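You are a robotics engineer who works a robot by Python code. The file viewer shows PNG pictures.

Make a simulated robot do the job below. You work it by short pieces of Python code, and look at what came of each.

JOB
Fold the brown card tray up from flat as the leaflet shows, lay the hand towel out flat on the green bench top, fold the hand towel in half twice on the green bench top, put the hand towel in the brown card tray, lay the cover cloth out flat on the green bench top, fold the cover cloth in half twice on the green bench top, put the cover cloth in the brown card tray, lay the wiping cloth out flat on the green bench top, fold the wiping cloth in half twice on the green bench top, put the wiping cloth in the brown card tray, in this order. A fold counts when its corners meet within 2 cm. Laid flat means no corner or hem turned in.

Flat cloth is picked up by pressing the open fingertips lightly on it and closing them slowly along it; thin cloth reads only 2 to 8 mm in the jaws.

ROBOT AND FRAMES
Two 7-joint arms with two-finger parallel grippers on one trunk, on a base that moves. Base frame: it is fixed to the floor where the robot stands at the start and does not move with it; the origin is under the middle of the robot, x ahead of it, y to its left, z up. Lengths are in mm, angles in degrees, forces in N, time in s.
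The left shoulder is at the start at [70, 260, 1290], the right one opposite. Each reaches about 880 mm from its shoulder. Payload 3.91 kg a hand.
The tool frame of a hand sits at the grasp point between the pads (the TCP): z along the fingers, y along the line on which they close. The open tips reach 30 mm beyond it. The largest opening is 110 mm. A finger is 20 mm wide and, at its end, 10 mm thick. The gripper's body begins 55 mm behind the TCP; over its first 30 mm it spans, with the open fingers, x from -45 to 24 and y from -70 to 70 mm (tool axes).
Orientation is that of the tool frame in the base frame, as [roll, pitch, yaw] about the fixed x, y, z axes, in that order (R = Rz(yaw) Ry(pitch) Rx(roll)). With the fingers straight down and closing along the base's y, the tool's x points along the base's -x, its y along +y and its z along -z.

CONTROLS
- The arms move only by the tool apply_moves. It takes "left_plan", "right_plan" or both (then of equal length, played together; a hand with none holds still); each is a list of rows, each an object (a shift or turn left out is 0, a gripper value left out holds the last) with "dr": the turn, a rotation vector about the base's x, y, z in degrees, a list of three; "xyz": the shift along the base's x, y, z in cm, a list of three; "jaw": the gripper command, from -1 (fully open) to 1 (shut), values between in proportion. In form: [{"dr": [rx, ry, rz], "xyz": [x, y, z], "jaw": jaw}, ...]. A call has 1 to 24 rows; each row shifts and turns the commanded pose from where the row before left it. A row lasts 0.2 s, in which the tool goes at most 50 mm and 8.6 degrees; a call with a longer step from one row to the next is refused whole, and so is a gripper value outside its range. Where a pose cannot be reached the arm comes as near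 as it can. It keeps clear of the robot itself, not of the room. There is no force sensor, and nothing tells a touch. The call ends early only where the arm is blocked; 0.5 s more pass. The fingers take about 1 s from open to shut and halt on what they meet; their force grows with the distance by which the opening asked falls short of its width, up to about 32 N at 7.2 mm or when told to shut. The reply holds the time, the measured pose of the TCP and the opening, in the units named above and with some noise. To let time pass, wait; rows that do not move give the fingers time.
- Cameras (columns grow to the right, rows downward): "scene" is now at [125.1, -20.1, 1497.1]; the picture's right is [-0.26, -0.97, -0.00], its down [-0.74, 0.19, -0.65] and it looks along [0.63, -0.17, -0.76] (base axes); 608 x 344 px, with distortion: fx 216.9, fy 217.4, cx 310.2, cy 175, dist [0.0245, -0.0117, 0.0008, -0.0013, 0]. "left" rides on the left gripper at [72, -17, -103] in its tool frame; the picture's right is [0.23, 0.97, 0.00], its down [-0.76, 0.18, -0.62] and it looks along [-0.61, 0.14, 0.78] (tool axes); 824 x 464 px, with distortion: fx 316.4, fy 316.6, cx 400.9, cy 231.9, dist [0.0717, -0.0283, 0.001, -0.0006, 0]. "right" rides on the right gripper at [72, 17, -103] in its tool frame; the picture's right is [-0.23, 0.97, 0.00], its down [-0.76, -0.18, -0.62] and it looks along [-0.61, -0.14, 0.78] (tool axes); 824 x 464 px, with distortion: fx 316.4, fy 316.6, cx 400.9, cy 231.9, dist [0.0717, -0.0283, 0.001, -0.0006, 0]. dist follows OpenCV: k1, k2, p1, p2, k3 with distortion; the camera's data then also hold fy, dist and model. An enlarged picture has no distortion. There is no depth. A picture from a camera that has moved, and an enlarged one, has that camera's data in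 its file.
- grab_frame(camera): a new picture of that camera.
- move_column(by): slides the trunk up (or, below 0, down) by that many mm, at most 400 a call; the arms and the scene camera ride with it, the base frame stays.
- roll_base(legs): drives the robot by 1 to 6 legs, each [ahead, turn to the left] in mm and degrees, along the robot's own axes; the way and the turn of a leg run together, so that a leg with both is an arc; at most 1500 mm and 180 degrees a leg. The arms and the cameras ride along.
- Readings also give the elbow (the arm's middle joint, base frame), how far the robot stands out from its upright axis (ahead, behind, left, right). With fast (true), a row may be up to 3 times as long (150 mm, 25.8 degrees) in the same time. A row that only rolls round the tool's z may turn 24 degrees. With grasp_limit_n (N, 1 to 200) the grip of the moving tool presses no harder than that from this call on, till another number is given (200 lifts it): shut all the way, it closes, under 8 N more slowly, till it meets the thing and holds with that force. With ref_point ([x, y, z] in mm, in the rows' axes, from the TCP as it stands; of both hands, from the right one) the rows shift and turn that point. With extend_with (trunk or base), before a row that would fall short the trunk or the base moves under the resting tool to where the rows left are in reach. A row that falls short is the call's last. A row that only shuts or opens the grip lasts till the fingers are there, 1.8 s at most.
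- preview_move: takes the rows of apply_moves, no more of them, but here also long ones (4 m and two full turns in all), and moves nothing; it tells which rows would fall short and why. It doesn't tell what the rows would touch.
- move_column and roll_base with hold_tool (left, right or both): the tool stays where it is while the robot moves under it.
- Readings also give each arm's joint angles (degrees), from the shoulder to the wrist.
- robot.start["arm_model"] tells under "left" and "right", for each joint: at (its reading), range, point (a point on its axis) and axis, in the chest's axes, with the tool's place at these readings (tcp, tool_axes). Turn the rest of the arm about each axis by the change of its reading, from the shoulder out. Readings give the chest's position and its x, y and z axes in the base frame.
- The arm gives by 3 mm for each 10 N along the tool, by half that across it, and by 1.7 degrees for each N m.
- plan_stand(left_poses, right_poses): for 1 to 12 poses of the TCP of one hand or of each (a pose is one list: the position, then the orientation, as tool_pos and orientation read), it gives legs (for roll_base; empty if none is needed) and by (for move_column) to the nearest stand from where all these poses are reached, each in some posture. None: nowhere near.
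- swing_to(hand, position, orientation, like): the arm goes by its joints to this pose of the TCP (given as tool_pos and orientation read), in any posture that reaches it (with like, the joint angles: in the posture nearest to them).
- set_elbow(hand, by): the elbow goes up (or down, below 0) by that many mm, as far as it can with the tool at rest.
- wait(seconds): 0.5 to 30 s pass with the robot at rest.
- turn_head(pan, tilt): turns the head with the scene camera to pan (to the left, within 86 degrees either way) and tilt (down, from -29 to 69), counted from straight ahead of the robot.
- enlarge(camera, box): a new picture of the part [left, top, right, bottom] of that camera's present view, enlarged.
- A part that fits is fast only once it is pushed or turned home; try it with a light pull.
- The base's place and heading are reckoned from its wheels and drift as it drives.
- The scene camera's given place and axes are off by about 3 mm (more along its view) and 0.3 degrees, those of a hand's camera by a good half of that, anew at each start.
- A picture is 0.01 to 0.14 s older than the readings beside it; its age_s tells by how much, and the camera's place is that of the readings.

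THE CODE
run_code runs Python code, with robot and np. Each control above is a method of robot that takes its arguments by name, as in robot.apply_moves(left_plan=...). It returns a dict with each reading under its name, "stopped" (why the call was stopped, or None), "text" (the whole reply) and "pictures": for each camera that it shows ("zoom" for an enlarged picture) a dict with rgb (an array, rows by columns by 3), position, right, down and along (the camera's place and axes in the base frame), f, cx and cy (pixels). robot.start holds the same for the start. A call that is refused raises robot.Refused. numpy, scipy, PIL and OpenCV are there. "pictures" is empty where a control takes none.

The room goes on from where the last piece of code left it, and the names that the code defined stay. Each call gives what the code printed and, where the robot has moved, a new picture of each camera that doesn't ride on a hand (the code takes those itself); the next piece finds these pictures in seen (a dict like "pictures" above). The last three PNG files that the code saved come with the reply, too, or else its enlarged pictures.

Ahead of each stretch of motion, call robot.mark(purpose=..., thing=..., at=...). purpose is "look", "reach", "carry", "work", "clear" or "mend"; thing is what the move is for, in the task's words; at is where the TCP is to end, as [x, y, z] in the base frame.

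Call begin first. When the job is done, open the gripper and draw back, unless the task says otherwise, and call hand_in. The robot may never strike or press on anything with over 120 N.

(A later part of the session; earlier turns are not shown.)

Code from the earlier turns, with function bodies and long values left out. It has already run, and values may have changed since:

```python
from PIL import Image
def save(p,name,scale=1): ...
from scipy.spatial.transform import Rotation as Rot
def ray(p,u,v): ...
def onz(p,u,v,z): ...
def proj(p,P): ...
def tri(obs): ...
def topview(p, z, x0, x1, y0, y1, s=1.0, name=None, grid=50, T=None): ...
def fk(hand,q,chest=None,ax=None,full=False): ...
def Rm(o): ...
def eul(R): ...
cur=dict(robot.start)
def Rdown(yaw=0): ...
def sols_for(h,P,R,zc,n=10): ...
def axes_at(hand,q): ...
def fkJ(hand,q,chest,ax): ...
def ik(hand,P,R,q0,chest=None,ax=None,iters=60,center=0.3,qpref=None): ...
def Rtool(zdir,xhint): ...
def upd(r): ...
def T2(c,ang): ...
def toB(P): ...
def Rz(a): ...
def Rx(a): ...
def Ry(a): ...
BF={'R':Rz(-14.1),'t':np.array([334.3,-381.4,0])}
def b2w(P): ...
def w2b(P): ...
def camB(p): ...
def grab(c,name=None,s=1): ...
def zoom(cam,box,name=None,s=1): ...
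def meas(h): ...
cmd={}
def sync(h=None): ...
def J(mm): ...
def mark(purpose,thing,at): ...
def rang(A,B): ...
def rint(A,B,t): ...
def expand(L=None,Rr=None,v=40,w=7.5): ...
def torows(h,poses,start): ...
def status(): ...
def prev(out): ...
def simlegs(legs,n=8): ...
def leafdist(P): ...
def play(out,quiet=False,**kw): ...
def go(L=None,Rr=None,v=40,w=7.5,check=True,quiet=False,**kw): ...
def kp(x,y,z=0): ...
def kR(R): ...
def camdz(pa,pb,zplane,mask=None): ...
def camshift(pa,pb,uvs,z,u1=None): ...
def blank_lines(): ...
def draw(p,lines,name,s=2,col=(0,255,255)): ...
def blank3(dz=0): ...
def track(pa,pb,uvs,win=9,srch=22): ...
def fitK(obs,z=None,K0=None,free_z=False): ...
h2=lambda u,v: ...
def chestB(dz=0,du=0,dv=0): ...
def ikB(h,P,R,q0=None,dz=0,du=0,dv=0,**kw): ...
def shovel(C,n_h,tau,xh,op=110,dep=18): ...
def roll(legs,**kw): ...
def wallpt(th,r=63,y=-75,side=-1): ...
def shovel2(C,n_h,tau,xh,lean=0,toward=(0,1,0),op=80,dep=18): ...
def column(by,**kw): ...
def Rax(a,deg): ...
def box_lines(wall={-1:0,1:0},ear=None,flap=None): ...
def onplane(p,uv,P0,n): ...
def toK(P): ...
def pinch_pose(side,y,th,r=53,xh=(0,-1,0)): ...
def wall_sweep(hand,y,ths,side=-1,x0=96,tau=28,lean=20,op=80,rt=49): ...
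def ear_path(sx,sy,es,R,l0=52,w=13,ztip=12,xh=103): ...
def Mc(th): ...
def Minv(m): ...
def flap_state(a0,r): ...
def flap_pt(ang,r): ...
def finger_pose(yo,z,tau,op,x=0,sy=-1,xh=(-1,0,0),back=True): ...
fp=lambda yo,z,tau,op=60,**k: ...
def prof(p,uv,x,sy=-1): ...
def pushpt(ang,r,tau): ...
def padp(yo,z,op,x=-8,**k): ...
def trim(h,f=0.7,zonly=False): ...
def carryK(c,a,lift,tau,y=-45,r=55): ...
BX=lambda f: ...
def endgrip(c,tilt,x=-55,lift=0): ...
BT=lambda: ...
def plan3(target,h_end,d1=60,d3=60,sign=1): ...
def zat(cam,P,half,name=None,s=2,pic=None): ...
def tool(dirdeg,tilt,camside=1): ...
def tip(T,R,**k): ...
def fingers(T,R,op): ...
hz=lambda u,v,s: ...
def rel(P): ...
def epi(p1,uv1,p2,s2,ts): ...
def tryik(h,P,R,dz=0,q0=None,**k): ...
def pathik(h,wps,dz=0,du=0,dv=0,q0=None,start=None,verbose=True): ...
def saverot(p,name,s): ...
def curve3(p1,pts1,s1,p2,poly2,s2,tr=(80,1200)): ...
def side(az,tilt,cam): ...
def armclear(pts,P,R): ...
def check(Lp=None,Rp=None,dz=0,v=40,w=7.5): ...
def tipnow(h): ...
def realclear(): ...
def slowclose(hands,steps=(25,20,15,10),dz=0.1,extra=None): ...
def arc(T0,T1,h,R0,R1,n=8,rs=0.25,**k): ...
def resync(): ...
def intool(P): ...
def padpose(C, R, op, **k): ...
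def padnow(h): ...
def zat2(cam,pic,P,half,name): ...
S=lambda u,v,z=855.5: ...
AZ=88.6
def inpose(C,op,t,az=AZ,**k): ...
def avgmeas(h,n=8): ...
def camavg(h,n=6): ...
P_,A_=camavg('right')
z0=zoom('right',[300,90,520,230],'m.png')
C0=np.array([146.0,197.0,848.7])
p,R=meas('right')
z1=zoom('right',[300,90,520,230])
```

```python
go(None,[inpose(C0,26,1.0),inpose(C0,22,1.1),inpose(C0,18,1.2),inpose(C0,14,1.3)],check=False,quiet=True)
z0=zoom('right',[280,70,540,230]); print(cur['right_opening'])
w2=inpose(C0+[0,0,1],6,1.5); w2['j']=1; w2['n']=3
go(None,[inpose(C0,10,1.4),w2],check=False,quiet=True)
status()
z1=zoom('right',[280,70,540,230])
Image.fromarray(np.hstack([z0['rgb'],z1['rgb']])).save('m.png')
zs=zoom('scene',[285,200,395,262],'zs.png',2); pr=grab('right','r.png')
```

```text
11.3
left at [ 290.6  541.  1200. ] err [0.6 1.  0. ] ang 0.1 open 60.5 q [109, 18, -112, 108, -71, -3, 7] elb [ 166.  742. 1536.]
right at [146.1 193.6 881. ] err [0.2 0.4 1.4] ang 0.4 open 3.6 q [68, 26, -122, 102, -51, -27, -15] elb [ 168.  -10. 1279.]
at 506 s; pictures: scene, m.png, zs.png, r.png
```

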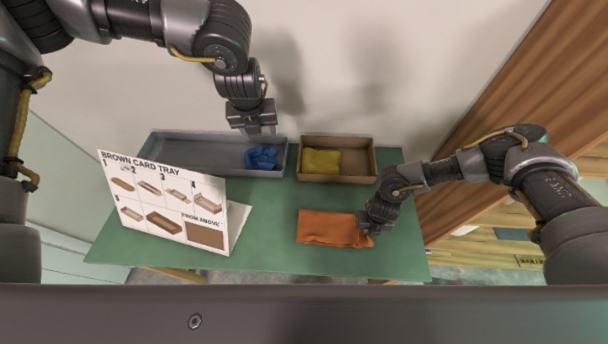

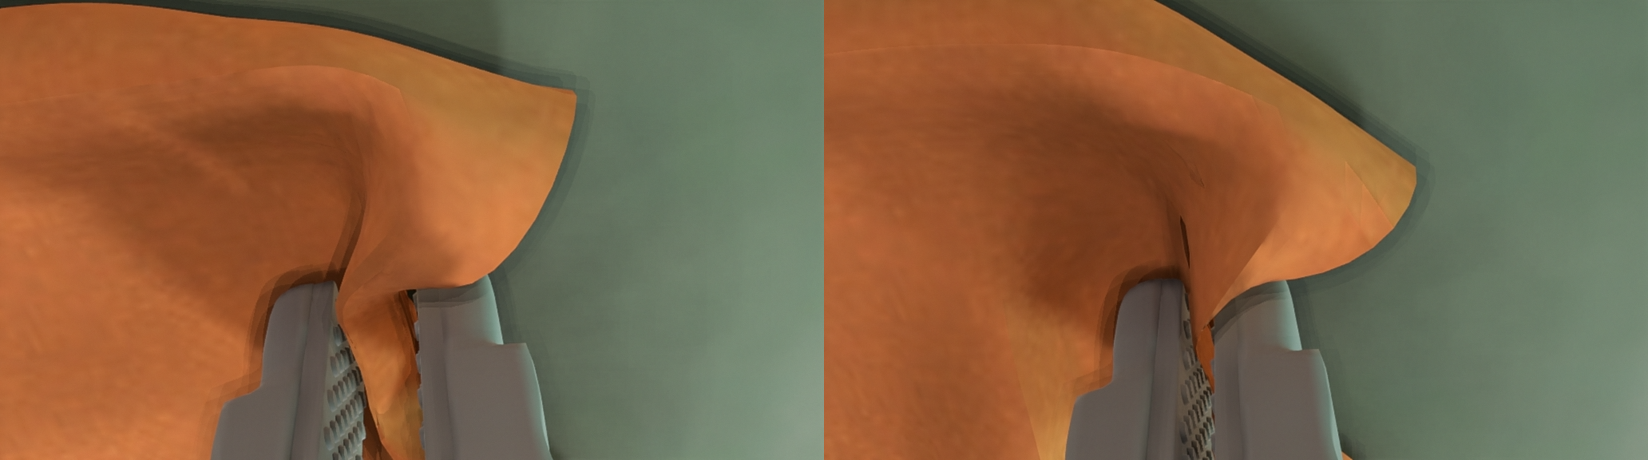

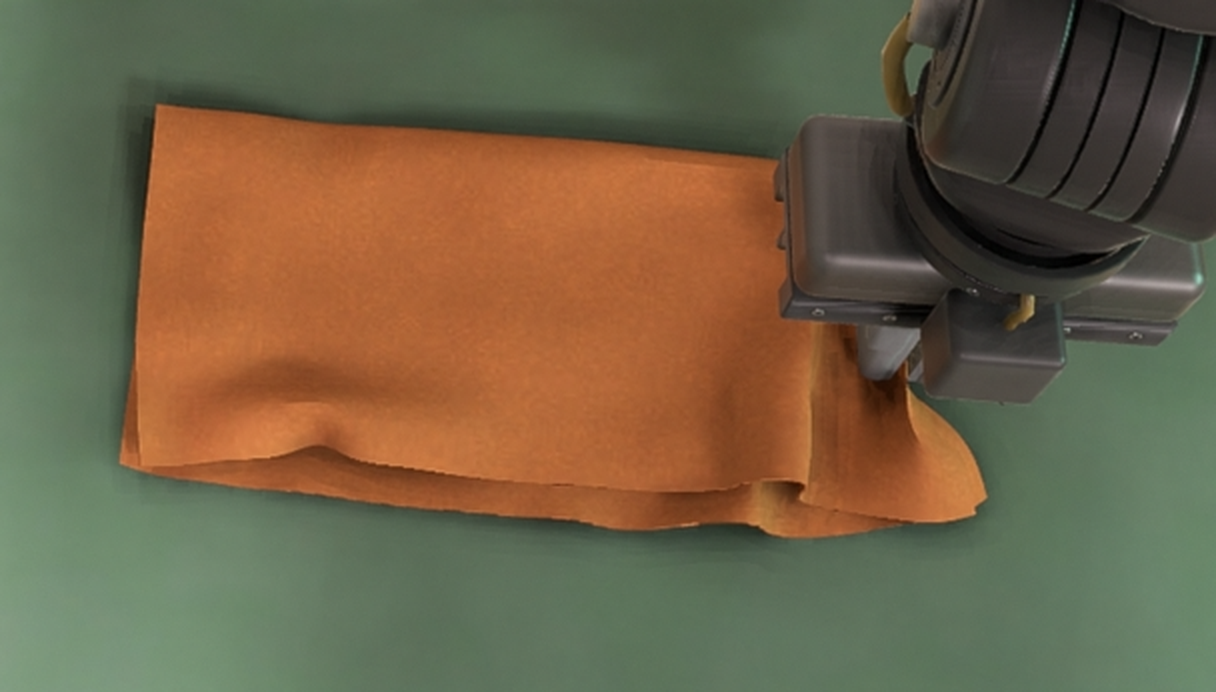

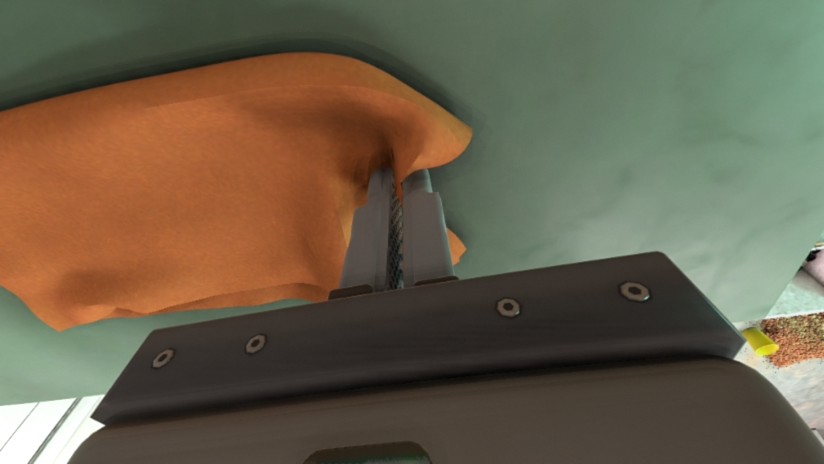

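```python
S=lambda u,v,z=855.5:onz(zs,*hz(u,v,2),z).round(1)
for n,q in dict(farL=(158,105),nearLtop=(141,466),nearLbot=(121,463),midL=(142,290),farmid=(560,141),nearmid=(560,518)).items(): print(n,S(*q))
print(tipnow('right'))
W=[tip((146.5,197,862),side(AZ,1,-1),v=12),tip((151,285,948),side(AZ,-4,-1),v=22)]
check(None,W)
go(None,W,quiet=True); status()
zs=zoom('scene',[285,190,395,262],'zs.png',2); pr=grab('right','r.png'); pl=grab('left')
zl=zat2('left',pl,(150,300,900),60,'zl.png')
```

```text
farL [221.  439.1 855.5]
nearLtop [ 96.6 435.7 855.5]
nearLbot [ 97.3 442.1 855.5]
midL [154.5 439.7 855.5]
farmid [213.7 300.2 855.5]
nearmid [ 86.1 302.7 855.5]
[145.9 194.  849.6]
right rows 8 err 0 margin 12 leaf 275 shelf 112 bodyz 939 q [78, 10, -114, 107, -72, -19, 11] elb [ 206.   97. 1334.]
every row is in reach
left at [ 290.2  540.6 1198.8] err [ 0.2  0.6 -1.2] ang 0.1 open 60.5 q [109, 18, -112, 108, -71, -3, 6] elb [ 166.  741. 1534.]
right at [151.3 287.3 977.6] err [ 0.2  0.2 -0.3] ang 0.3 open 2.9 q [78, 10, -115, 108, -71, -19, 11] elb [ 208.   96. 1336.]
at 508 s; pictures: scene, zs.png, r.png, zl.png
```

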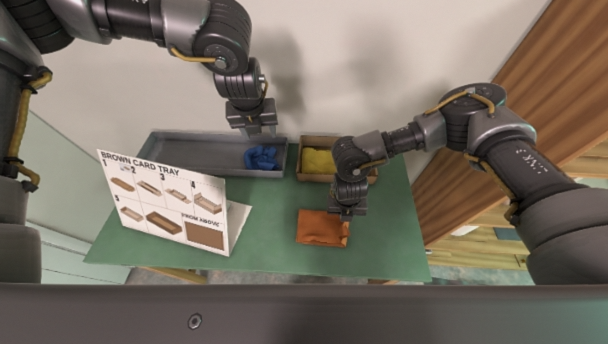

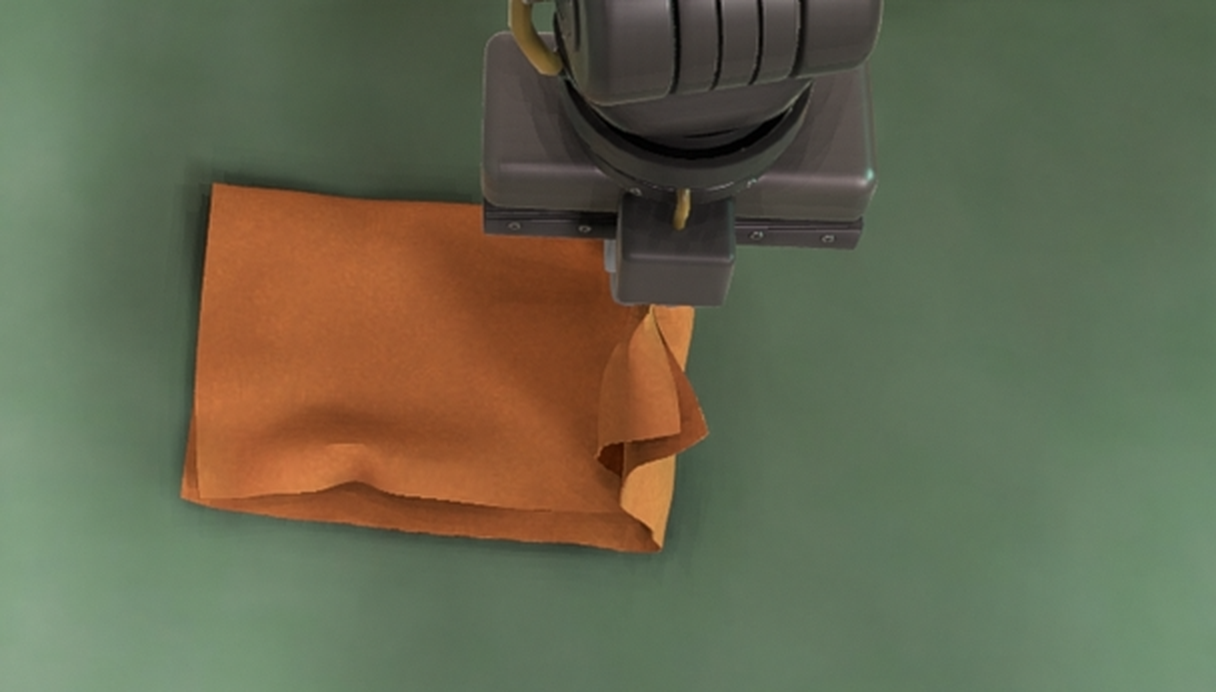

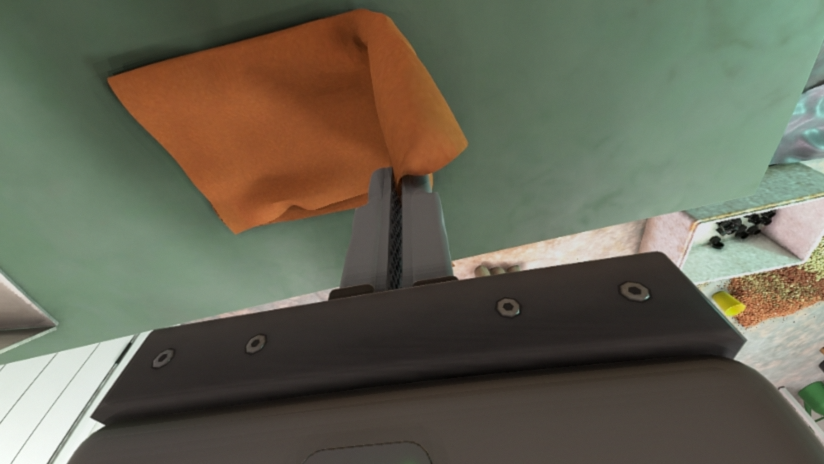

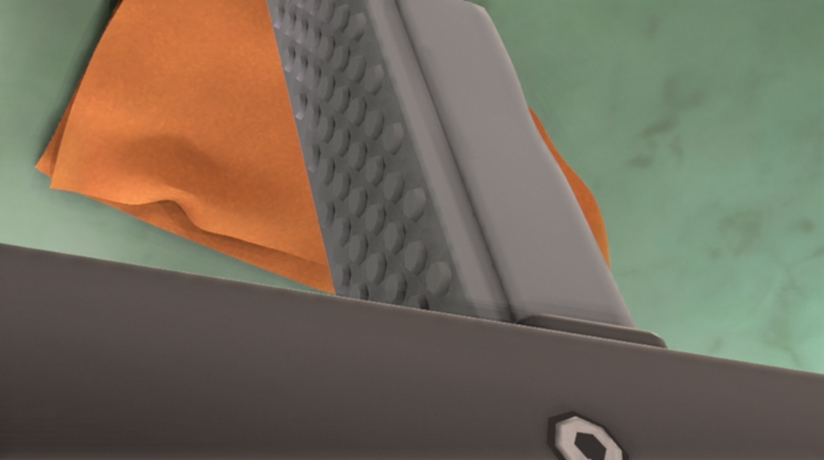

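```python
S=lambda u,v,z=855.5:onz(zs,*hz(u,v,2),z).round(1)
for n,q in dict(farL=(213,184),nearLtop=(200,498),nearLbot=(181,496),bend=(660,550)).items(): print(n,S(*q))
print('far bend',onz(pr,362,10,858).round(1),onz(pr,388,18,865).round(1),'farL',onz(pr,108,77,856).round(1))
for t in(-10,-20,-30):
    print(t)
    check(None,[tip((155,345,910),side(AZ,t*0.7,-1)),tip((157,400,859),side(AZ,t,-1)),tip((158,455,875),side(AZ,5,-1))])
```

```text
farL [221.  439.7 855.5]
nearLtop [ 97.1 435.5 855.5]
nearLbot [ 97.5 442.5 855.5]
bend [ 85.8 268.8 855.5]
far bend [214.6 287.2 858. ] [207.9 274.  865. ] farL [220.2 445.9 856. ]
-10
right rows 6 err 0 margin 10 leaf 131 shelf 263 bodyz 931 q [64, -7, -109, 75, -63, -20, -5] elb [ 167.  211. 1257.]
every row is in reach
-20
right rows 8 err 6 margin 0 leaf 89 shelf 281 bodyz 915 q [63, -7, -107, 75, -64, -21, -6] elb [ 165.  209. 1253.]
right hand would fall short: row 4 (row 4: the arm would meet the robot's body; short by 7.0 mm and 1.0 degrees; another posture of the arm reaches the last pose; with extend_with the robot looks for a place from which the rows are in reach)
-30
right rows 10 err 135 margin 0 leaf 87 shelf 276 bodyz 898 q [62, -7, -105, 74, -65, -23, -7] elb [ 162.  207. 1247.]
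right hand would fall short: row 5 (row 5: joint 2 at its end (1 is at the shoulder); short by 41.0 mm and 5.0 degrees; another posture of the arm reaches the last pose; with extend_with the robot looks for a place from which the rows are in reach)
at 508 s; pictures: scene
```

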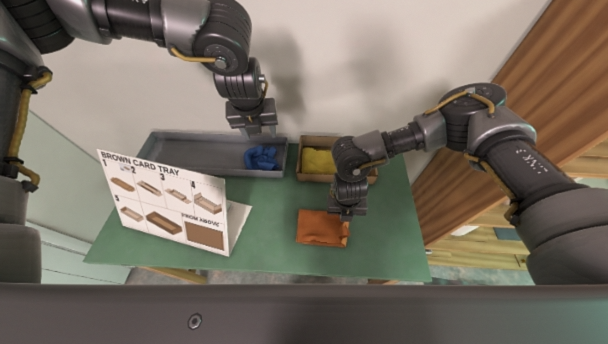

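```python
AZ=86.8
go(None,[tip((154,338,947),side(AZ,-10,-1),v=20)],quiet=True); status()
zs=zoom('scene',[285,190,395,262],'zs.png',2); pr=grab('right','r.png'); pl=grab('left')
```

```text
left at [ 290.2  540.9 1198.8] err [ 0.2  0.9 -1.2] ang 0.1 open 60.5 q [109, 18, -112, 108, -71, -3, 6] elb [ 166.  741. 1534.]
right at [154.7 344.3 975.7] err [ 0.4  1.1 -0.8] ang 0.3 open 2.8 q [80, -4, -118, 96, -73, -10, 17] elb [ 208.  189. 1348.]
at 509 s; pictures: scene, zs.png, r.png
```

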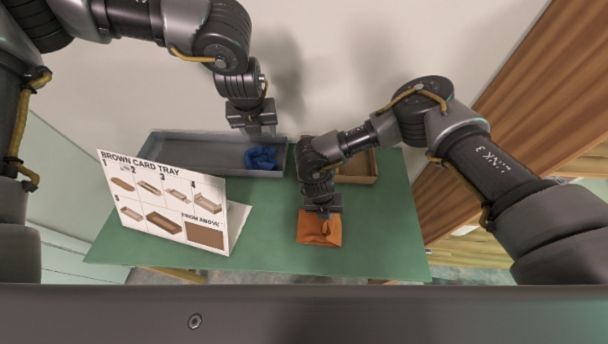

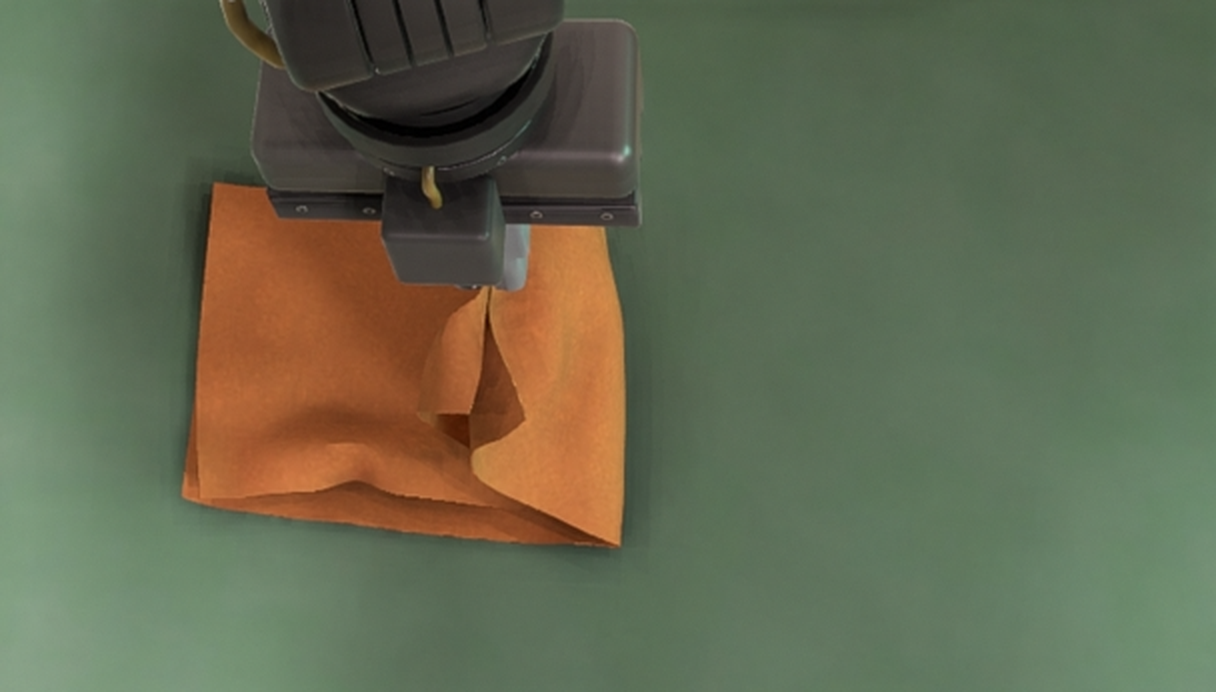

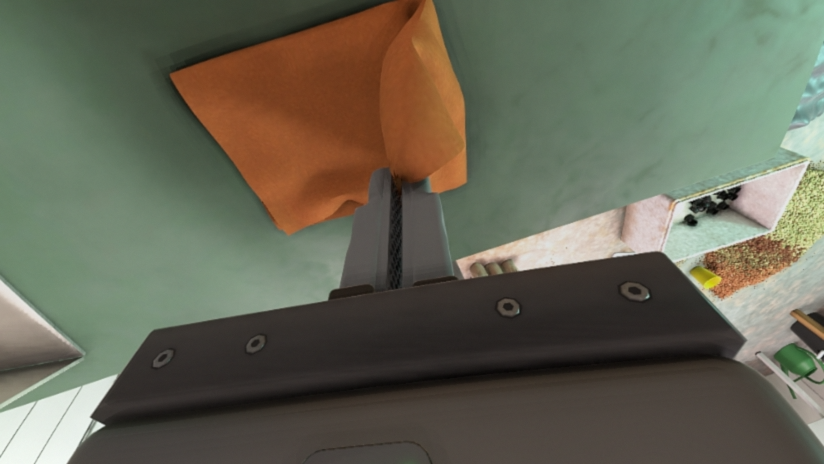

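```python
S=lambda u,v,z=855.5:onz(zs,*hz(u,v,2),z).round(1)
for n,q in dict(farL=(214,184,855.5),nearLtop=(200,498,855.5),nearLbot=(182,496,855.5),bend=(620,546,857),bendmid=(624,380,862),bendfar=(604,230,862)).items(): print(n,S(*q))
print('R cam bend',[onz(pr,*q).round(1).tolist() for q in[(467,182,858),(465,100,862),(432,0,862)]],'farL',onz(pr,170,74,856).round(1),'nearL',onz(pr,288,235,856).round(1))
print('far corner',onz(pr,465,143,925).round(1))
for q in[(471,414),(524,420),(420,412),(472,462)]: print(q,S(*q,925),S(*q,900))
```

```text
farL [220.8 439.6 855.5]
nearLtop [ 96.9 435.9 855.5]
nearLbot [ 97.4 442.5 855.5]
bend [ 86.  283.8 857. ]
bendmid [145.7 280.9 862. ]
bendfar [205.2 286.5 862. ]
R cam bend [[86.2, 285.5, 858.0], [151.8, 278.2, 862.0], [211.0, 288.5, 862.0]] farL [219.9 444.2 856. ] nearL [ 92.9 440.1 856. ]
far corner [152.3 299.4 925. ]
(471, 414) [109.4 341.5 925. ] [117.7 340.  900. ]
(524, 420) [108.2 323.5 925. ] [116.4 321.4 900. ]
(420, 412) [109.4 358.7 925. ] [117.6 357.9 900. ]
(472, 462) [ 93.1 341.  925. ] [100.8 339.6 900. ]
at 509 s; pictures: none, as the robot has not moved
```

```python
W=[tip((156.3,380,933),side(AZ,-12,-1),v=20),tip((157.5,403,895),side(AZ,-12,-1),v=20),tip((158,411,872),side(AZ,-12,-1),v=15)]
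check(None,W)
go(None,W,quiet=True); status()
zs=zoom('scene',[275,195,365,255],'zs.png',2); pr=grab('right','r.png'); pl=grab('left')
```

```text
right rows 8 err 0 margin 6 leaf 118 shelf 320 bodyz 941 q [67, -17, -118, 65, -74, -11, 2] elb [ 155.  269. 1275.]
every row is in reach
left at [ 290.1  541.  1198.7] err [ 0.1  1.  -1.3] ang 0.1 open 60.5 q [109, 18, -112, 108, -71, -3, 6] elb [ 163.  740. 1534.]
right at [159.3 418.9 899.6] err [ 1.   1.7 -1.7] ang 0.3 open 2.8 q [70, -18, -124, 66, -69, -6, 5] elb [ 157.  279. 1290.]
at 511 s; pictures: scene, zs.png, r.png
```

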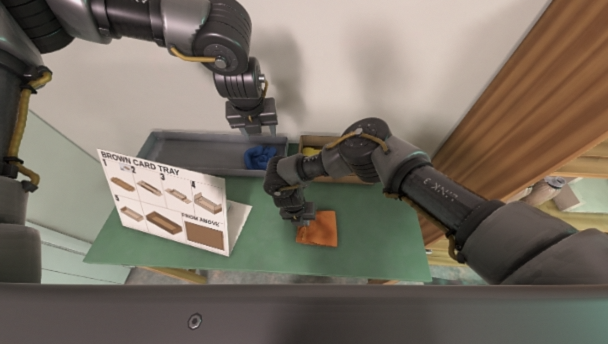

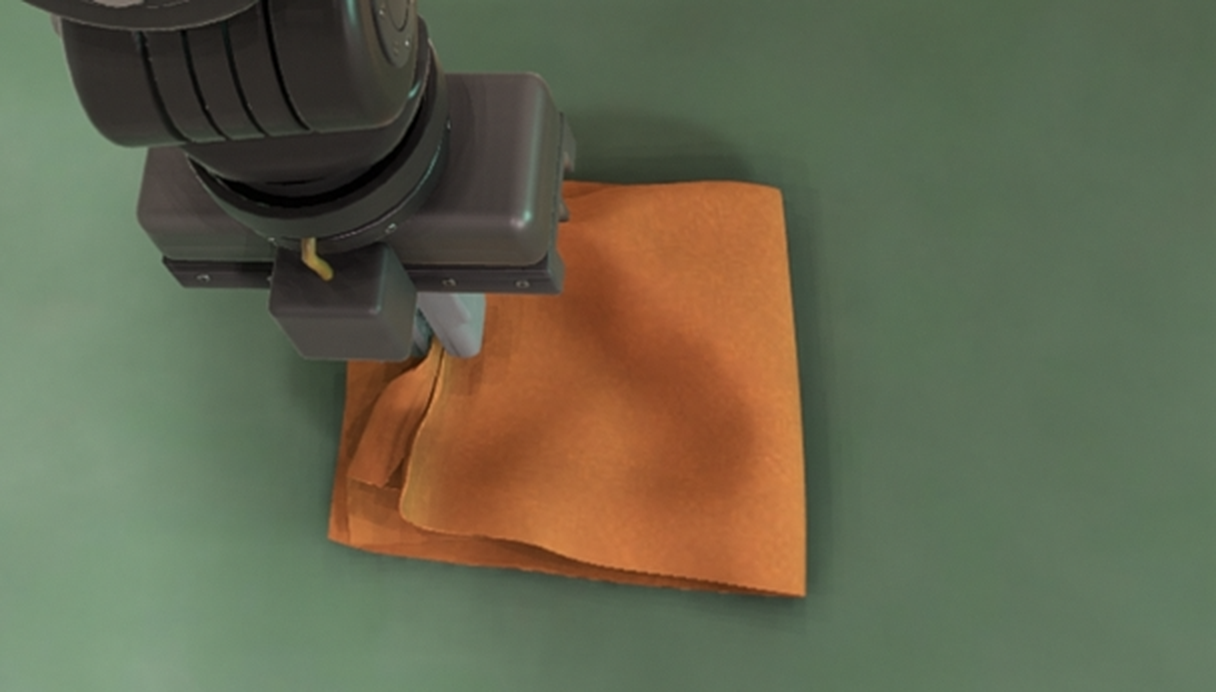

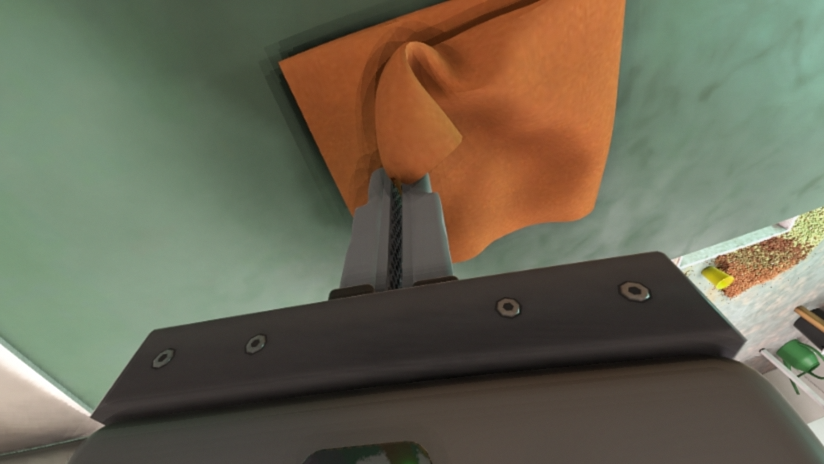

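```python
S=lambda u,v,z=855.5:onz(zs,*hz(u,v,2),z).round(1)
for n,q in dict(nearLbot=(329,538,854),nearLtop=(349,545,855.5),bend=(805,596,858),bendmid=(800,400,860),bendfar=(780,188,860)).items(): print(n,S(*q))
print('R cam bend',[onz(pr,*q).round(1).tolist() for q in[(592,212,858),(616,100,860),(626,5,860)]],'farL',onz(pr,279,62,856).round(1))
z1=zoom('right',[260,10,560,230],'zr.png'); z2=zoom('scene',[292,218,326,248],'zs2.png',2)
pl=grab('left','l.png')
```

```text
nearLbot [ 97.3 442.5 854. ]
nearLtop [ 95.1 436.2 855.5]
bend [ 85.2 298.6 858. ]
bendmid [144.7 298.9 860. ]
bendfar [215.7 303.9 860. ]
R cam bend [[83.5, 305.1, 858.0], [153.5, 300.8, 860.0], [193.4, 302.2, 860.0]] farL [218.2 444.6 856. ]
at 511 s; pictures: zr.png, zs2.png, l.png
```

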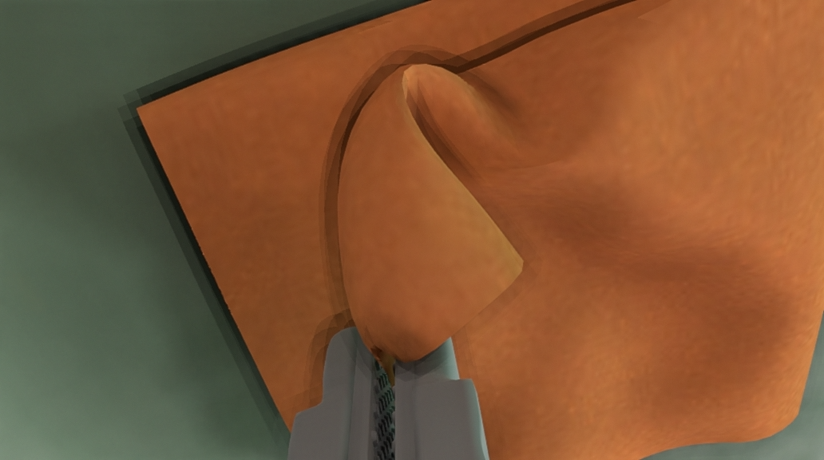

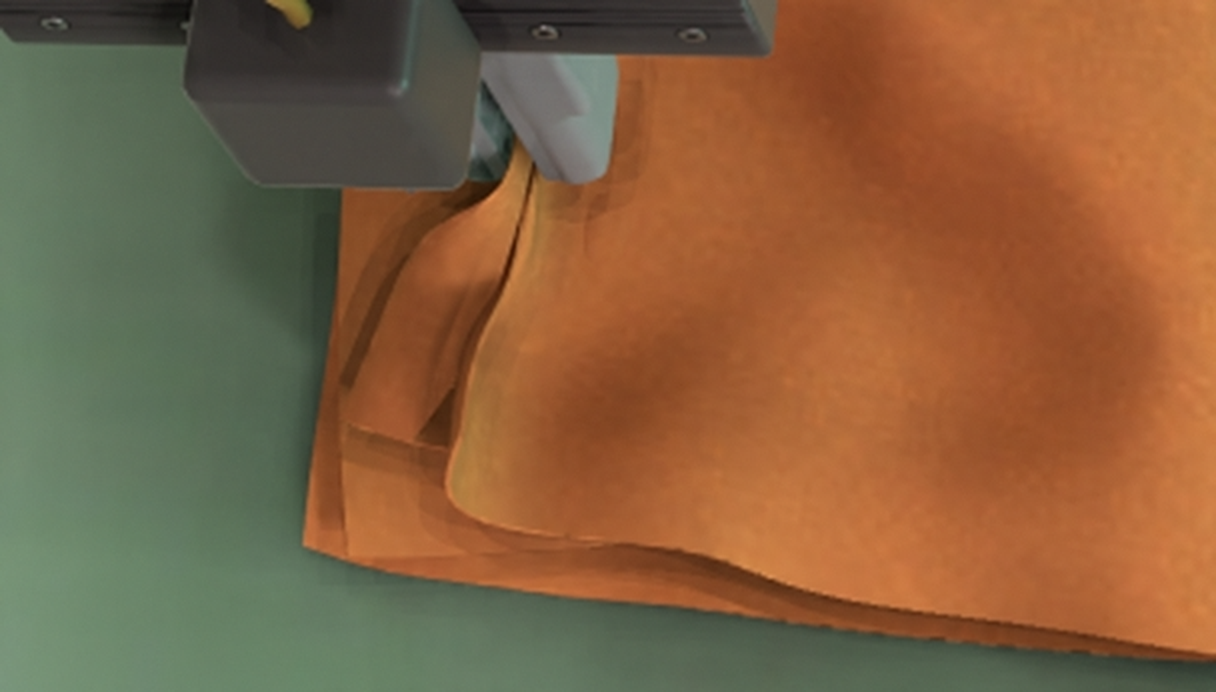

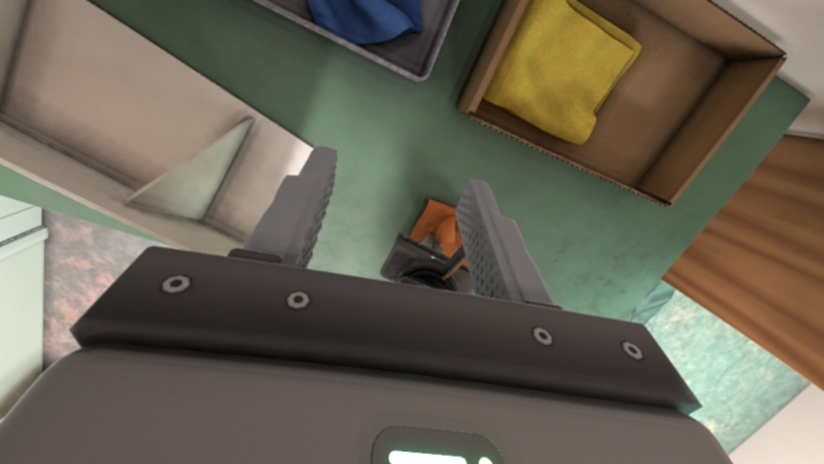

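```python
def outpose(C,op,t,az=None,**k):
    az=AZ if az is None else az
    R=side(az,t,-1); d=np.array([np.cos(np.radians(az)),np.sin(np.radians(az)),0]); yh=R[:,1]*np.sign(R[:,1]@d)
    return tip(np.array(C,float)+yh*op/2,R,j=J(op),**k)
W=[tip((158,411,862),side(AZ,-3,-1),v=8),outpose((158,409,861),12,0),outpose((158,409,860.5),22,3),outpose((158,409,860),32,6),outpose((158,409,860),42,8)]
check(None,W)
go(None,W,quiet=True); status()
z1=zoom('right',[260,10,600,250],'zr.png'); z2=zoom('scene',[285,205,345,250],'zs2.png',2)
```

```text
right rows 6 err 0 margin 10 leaf 139 shelf 292 bodyz 937 q [61, 0, -105, 80, -61, -25, -9] elb [ 165.  166. 1236.]
every row is in reach
left at [ 290.3  540.8 1198.7] err [ 0.3  0.8 -1.3] ang 0.1 open 60.5 q [109, 18, -112, 108, -71, -3, 6] elb [ 169.  744. 1532.]
right at [158.4 426.9 892.5] err [-0.6  1.3 -0.1] ang 0.3 open 42.3 q [67, -3, -118, 81, -52, -18, -2] elb [ 178.  187. 1265.]
at 514 s; pictures: scene, zr.png, zs2.png
```

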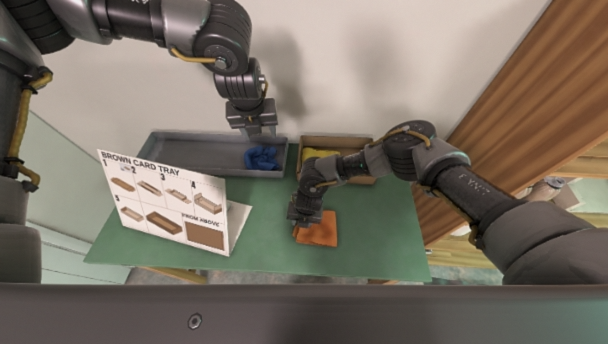

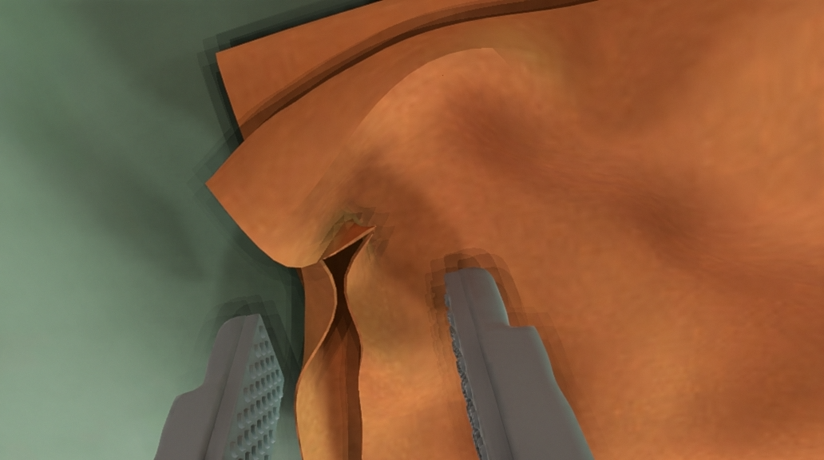

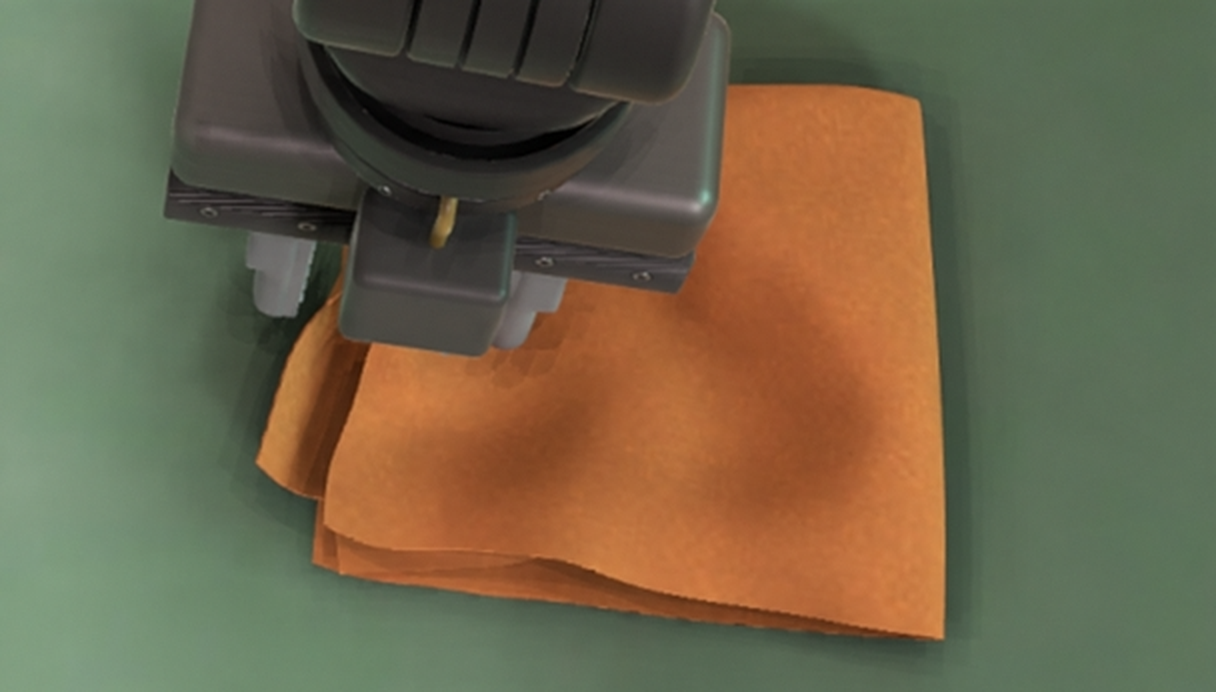

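```python
S=lambda u,v,z=855.5:onz(z2,*hz(u,v,2),z).round(1)
for n,q in dict(L1=(313,563,854),L2=(340,573,855.5),L3=(257,461,862),L3b=(257,461,872),L4=(325,522,862),L4b=(325,522,872),bend=(944,638,858),bendfar=(919,100,860)).items(): print(n,S(*q))
print('far low',onz(z1,217,54,856).round(1),'far top',onz(z1,206,183,860).round(1),onz(z1,206,183,870).round(1),'kink',onz(z1,374,228,872).round(1),onz(z1,374,228,880).round(1))
pr=grab('right','r.png'); pl=grab('left'); zl=zat2('left',pl,(160,420,860),50,'zl.png')
```

```text
L1 [ 97.7 442.6 854. ]
L2 [ 95.2 436.1 855.5]
L3 [118.1 456.7 862. ]
L3b [115.  455.7 872. ]
L4 [104.8 440.  862. ]
L4b [101.8 439.2 872. ]
bend [ 86.  299.3 858. ]
bendfar [215.2 302.7 860. ]
far low [220.5 445.  856. ] far top [198.9 456.3 860. ] [201.3 451.5 870. ] kink [185.3 420.2 872. ] [188.4 418.4 880. ]
at 514 s; pictures: r.png, zl.png
```

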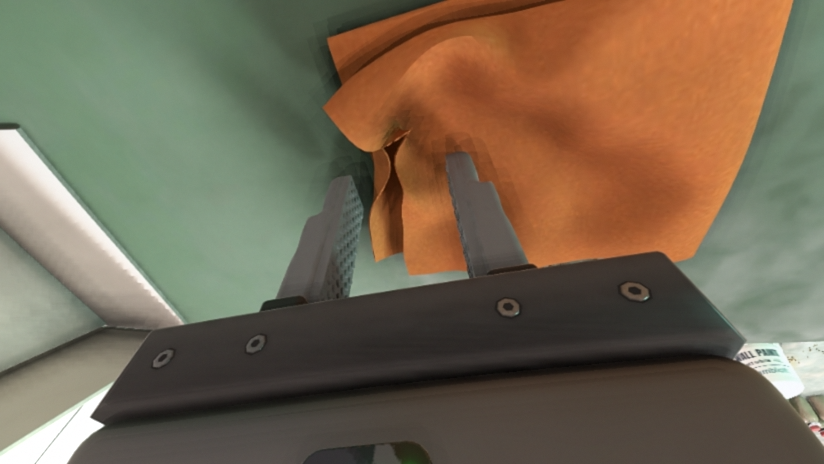

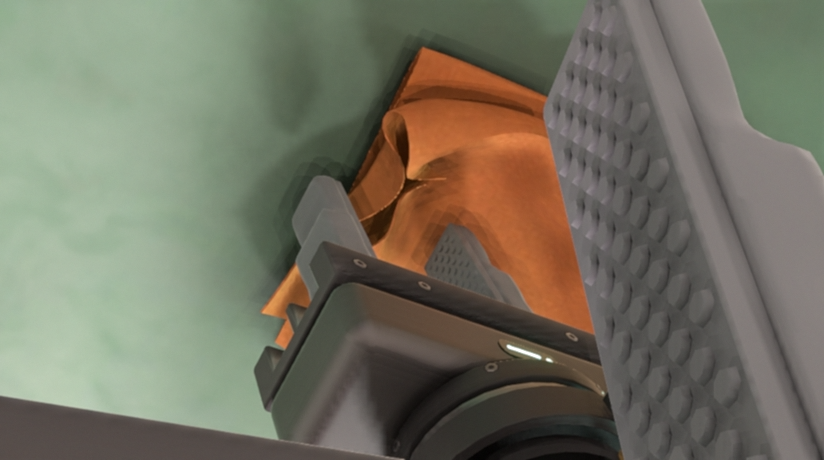

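```python
zl=zat2('left',pl,(180,435,865),20,'zl.png'); z1=zoom('right',[310,70,450,200],'zr.png')
```

```text
at 514 s; pictures: zl.png, zr.png
```

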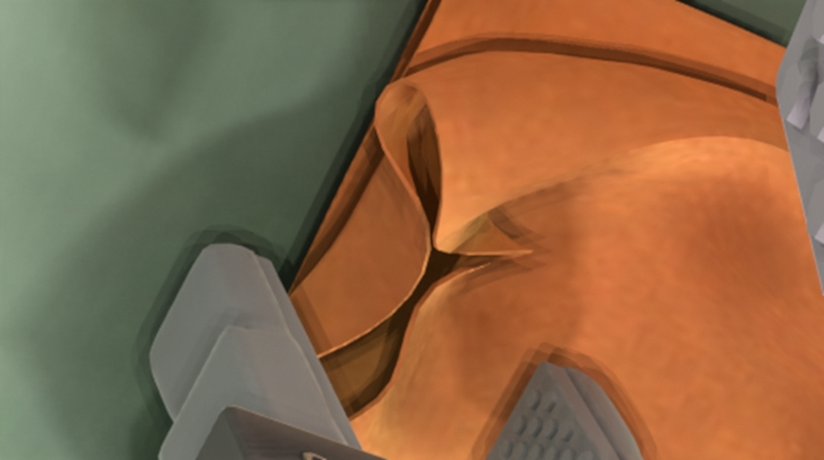

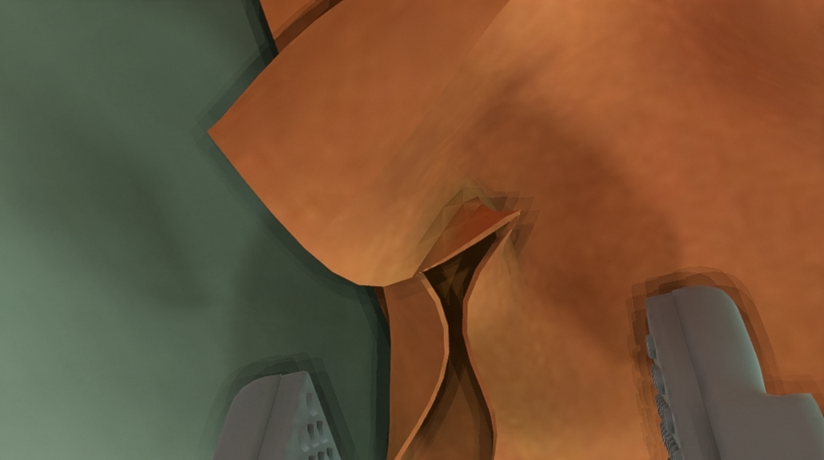

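```python
print('corner',tri([(zl,390,84),(z1,208,131)]))
print('pleat tip',tri([(zl,531,253),(z1,519,212)]))
print('junction',tri([(zl,436,250),(z1,420,274)]))
print('L3 corner',tri([(z2,*hz(257,461,2)),(pr,376,261)]))
print('L4 corner',tri([(z2,*hz(325,522,2)),(pr,410,275)]))
```

```text
corner (array([201.5, 449.5, 874.9]), [0.9, 0.9])
pleat tip (array([184.3, 420.5, 869.7]), [0.3, 0.3])
junction (array([180.5, 433.2, 871.5]), [0.2, 0.2])
L3 corner (array([116.1, 457.3, 870.2]), [1.5, 1.5])
L4 corner (array([102.7, 440.9, 870.4]), [1.6, 1.6])
at 514 s; pictures: none, as the robot has not moved
```

```python
W=[outpose((170,413,860),42,8,v=10),outpose((174,432,859.5),42,8,v=7),outpose((175,447,858.5),42,8,v=7)]
check(None,W)
go(None,W,quiet=True); status()
pr=grab('right','r.png'); pl=grab('left'); zl=zat2('left',pl,(160,430,860),45,'zl.png'); z2=zoom('scene',[285,205,345,250],'zs2.png',2)
```

```text
right rows 8 err 0 margin 17 leaf 123 shelf 302 bodyz 936 q [58, -6, -100, 68, -63, -25, -16] elb [ 151.  203. 1228.]
every row is in reach
left at [ 290.2  540.9 1198.7] err [ 0.2  0.9 -1.3] ang 0.1 open 60.5 q [109, 18, -112, 108, -71, -3, 6] elb [ 169.  744. 1532.]
right at [176.7 463.6 889.4] err [ 0.8  0.  -1.7] ang 0.3 open 42.3 q [67, -9, -117, 71, -53, -14, -5] elb [ 170.  220. 1269.]
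at 516 s; pictures: scene, r.png, zl.png, zs2.png
```

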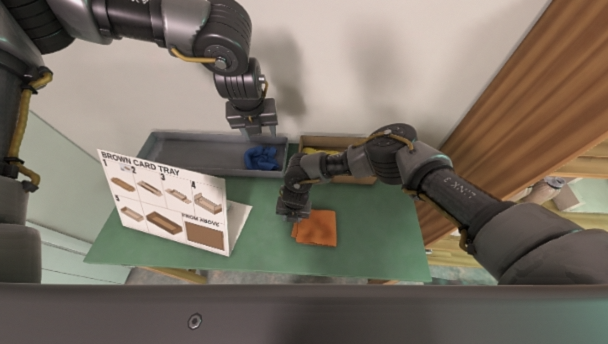

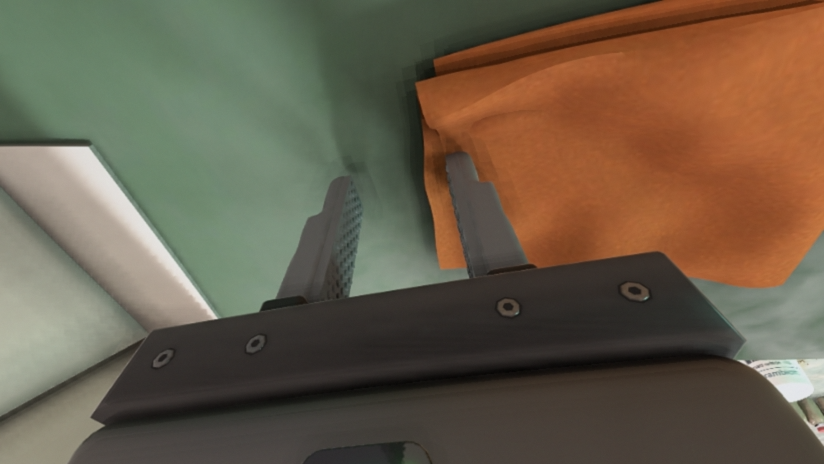

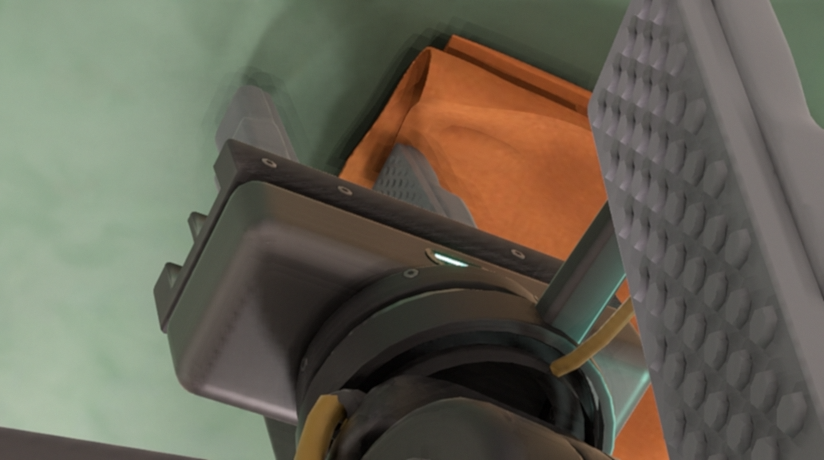

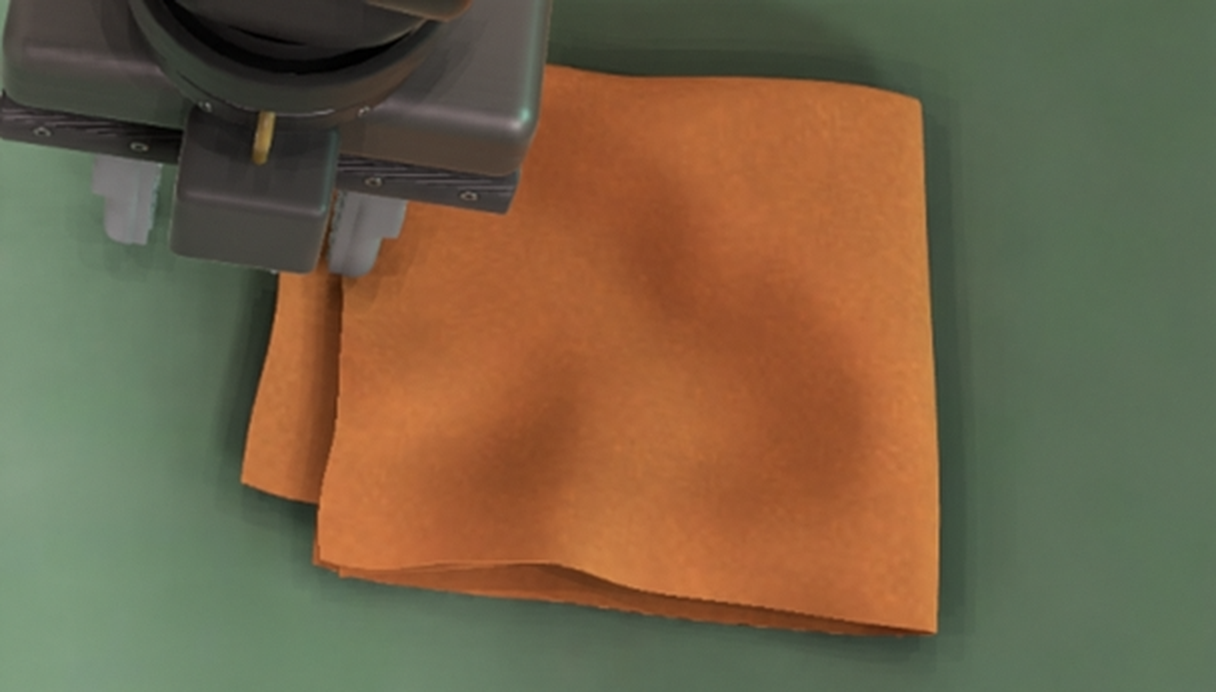

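```python
z1=zoom('right',[370,40,530,180],'zr.png'); zl=zat2('left',pl,(200,450,858),18,'zl.png')
S=lambda u,v,z=855.5:onz(z2,*hz(u,v,2),z).round(1)
for n,q in dict(L1=(313,563,854),L2=(340,575,855.5),L3=(243,481,855),L4=(319,558,862),bend=(937,632,858),bendfar=(919,100,860),L3e=(279,275,855),L4e=(343,280,860),L3side=(316,502,858)).items(): print(n,S(*q))
print('far low',onz(pr,434,59,856).round(1),'far top',onz(pr,416,83,861).round(1),'L3',onz(pr,440,268,856).round(1))
```

```text
L1 [ 97.7 442.6 854. ]
L2 [ 94.8 436.1 855.5]
L3 [115.5 460.2 855. ]
L4 [ 96.6 440.7 862. ]
bend [ 87.3 300.8 858. ]
bendfar [215.2 302.7 860. ]
L3e [165.5 456.1 855. ]
L4e [163.1 440.4 860. ]
L3side [110.5 442.7 858. ]
far low [220.7 443.7 856. ] far top [215.6 451.4 861. ] L3 [109.9 464.4 856. ]
at 516 s; pictures: zr.png, zl.png
```

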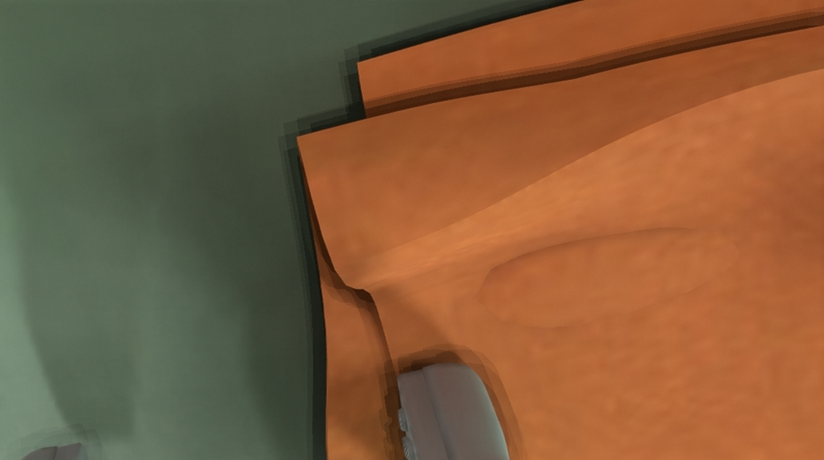

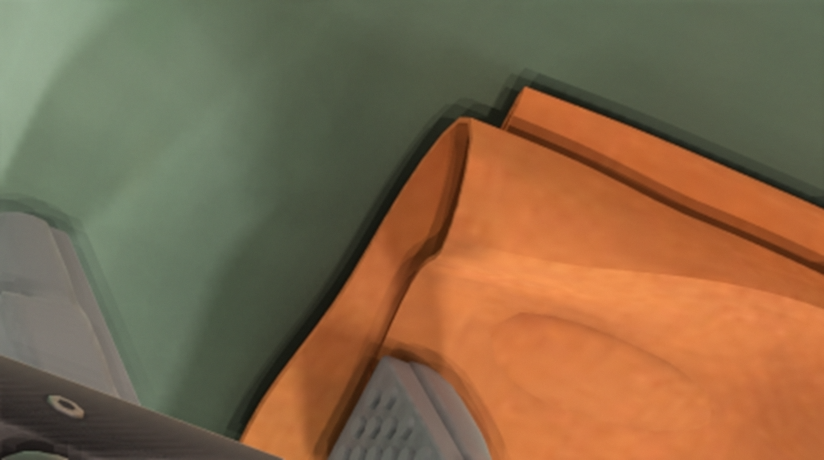

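```python
W=[outpose((172,451,868),22,8,v=12),outpose((128,461.5,866),22,8,v=25),outpose((128,461.5,851.3),22,8,v=7)]
mark('work','cover cloth corner',outpose((112,450,851.3),22,8)['p'])
check(None,W)
go(None,W,quiet=True); status()
z1=zoom('right',[300,60,560,260],'zr.png')
go(None,[outpose((119,455.5,851.3),22,8,v=6)],quiet=True); status()
z1b=zoom('right',[300,60,560,260],'zrb.png'); z2=zoom('scene',[285,205,345,250],'zs2.png',2)
```

```text
right rows 6 err 0 margin 16 leaf 120 shelf 328 bodyz 927 q [56, -6, -103, 75, -63, -29, -9] elb [ 143.  205. 1215.]
every row is in reach
left at [ 290.   540.1 1199.4] err [-0.   0.1 -0.6] ang 0.1 open 60.5 q [109, 18, -112, 108, -71, -3, 6] elb [ 169.  744. 1532.]
right at [128.8 467.7 885.2] err [ 0.4 -0.6  2.7] ang 0.1 open 22.3 q [64, -9, -117, 77, -54, -20, 0] elb [ 160.  223. 1255.]
left at [ 290.5  540.1 1199. ] err [ 0.5  0.1 -1. ] ang 0.1 open 60.5 q [109, 18, -112, 108, -71, -3, 6] elb [ 169.  744. 1532.]
right at [119.6 462.2 883.6] err [ 0.2 -0.   1.1] ang 0.2 open 22.0 q [64, -9, -117, 79, -54, -22, 1] elb [ 163.  220. 1254.]
at 518 s; pictures: scene, zr.png, zrb.png, zs2.png
```

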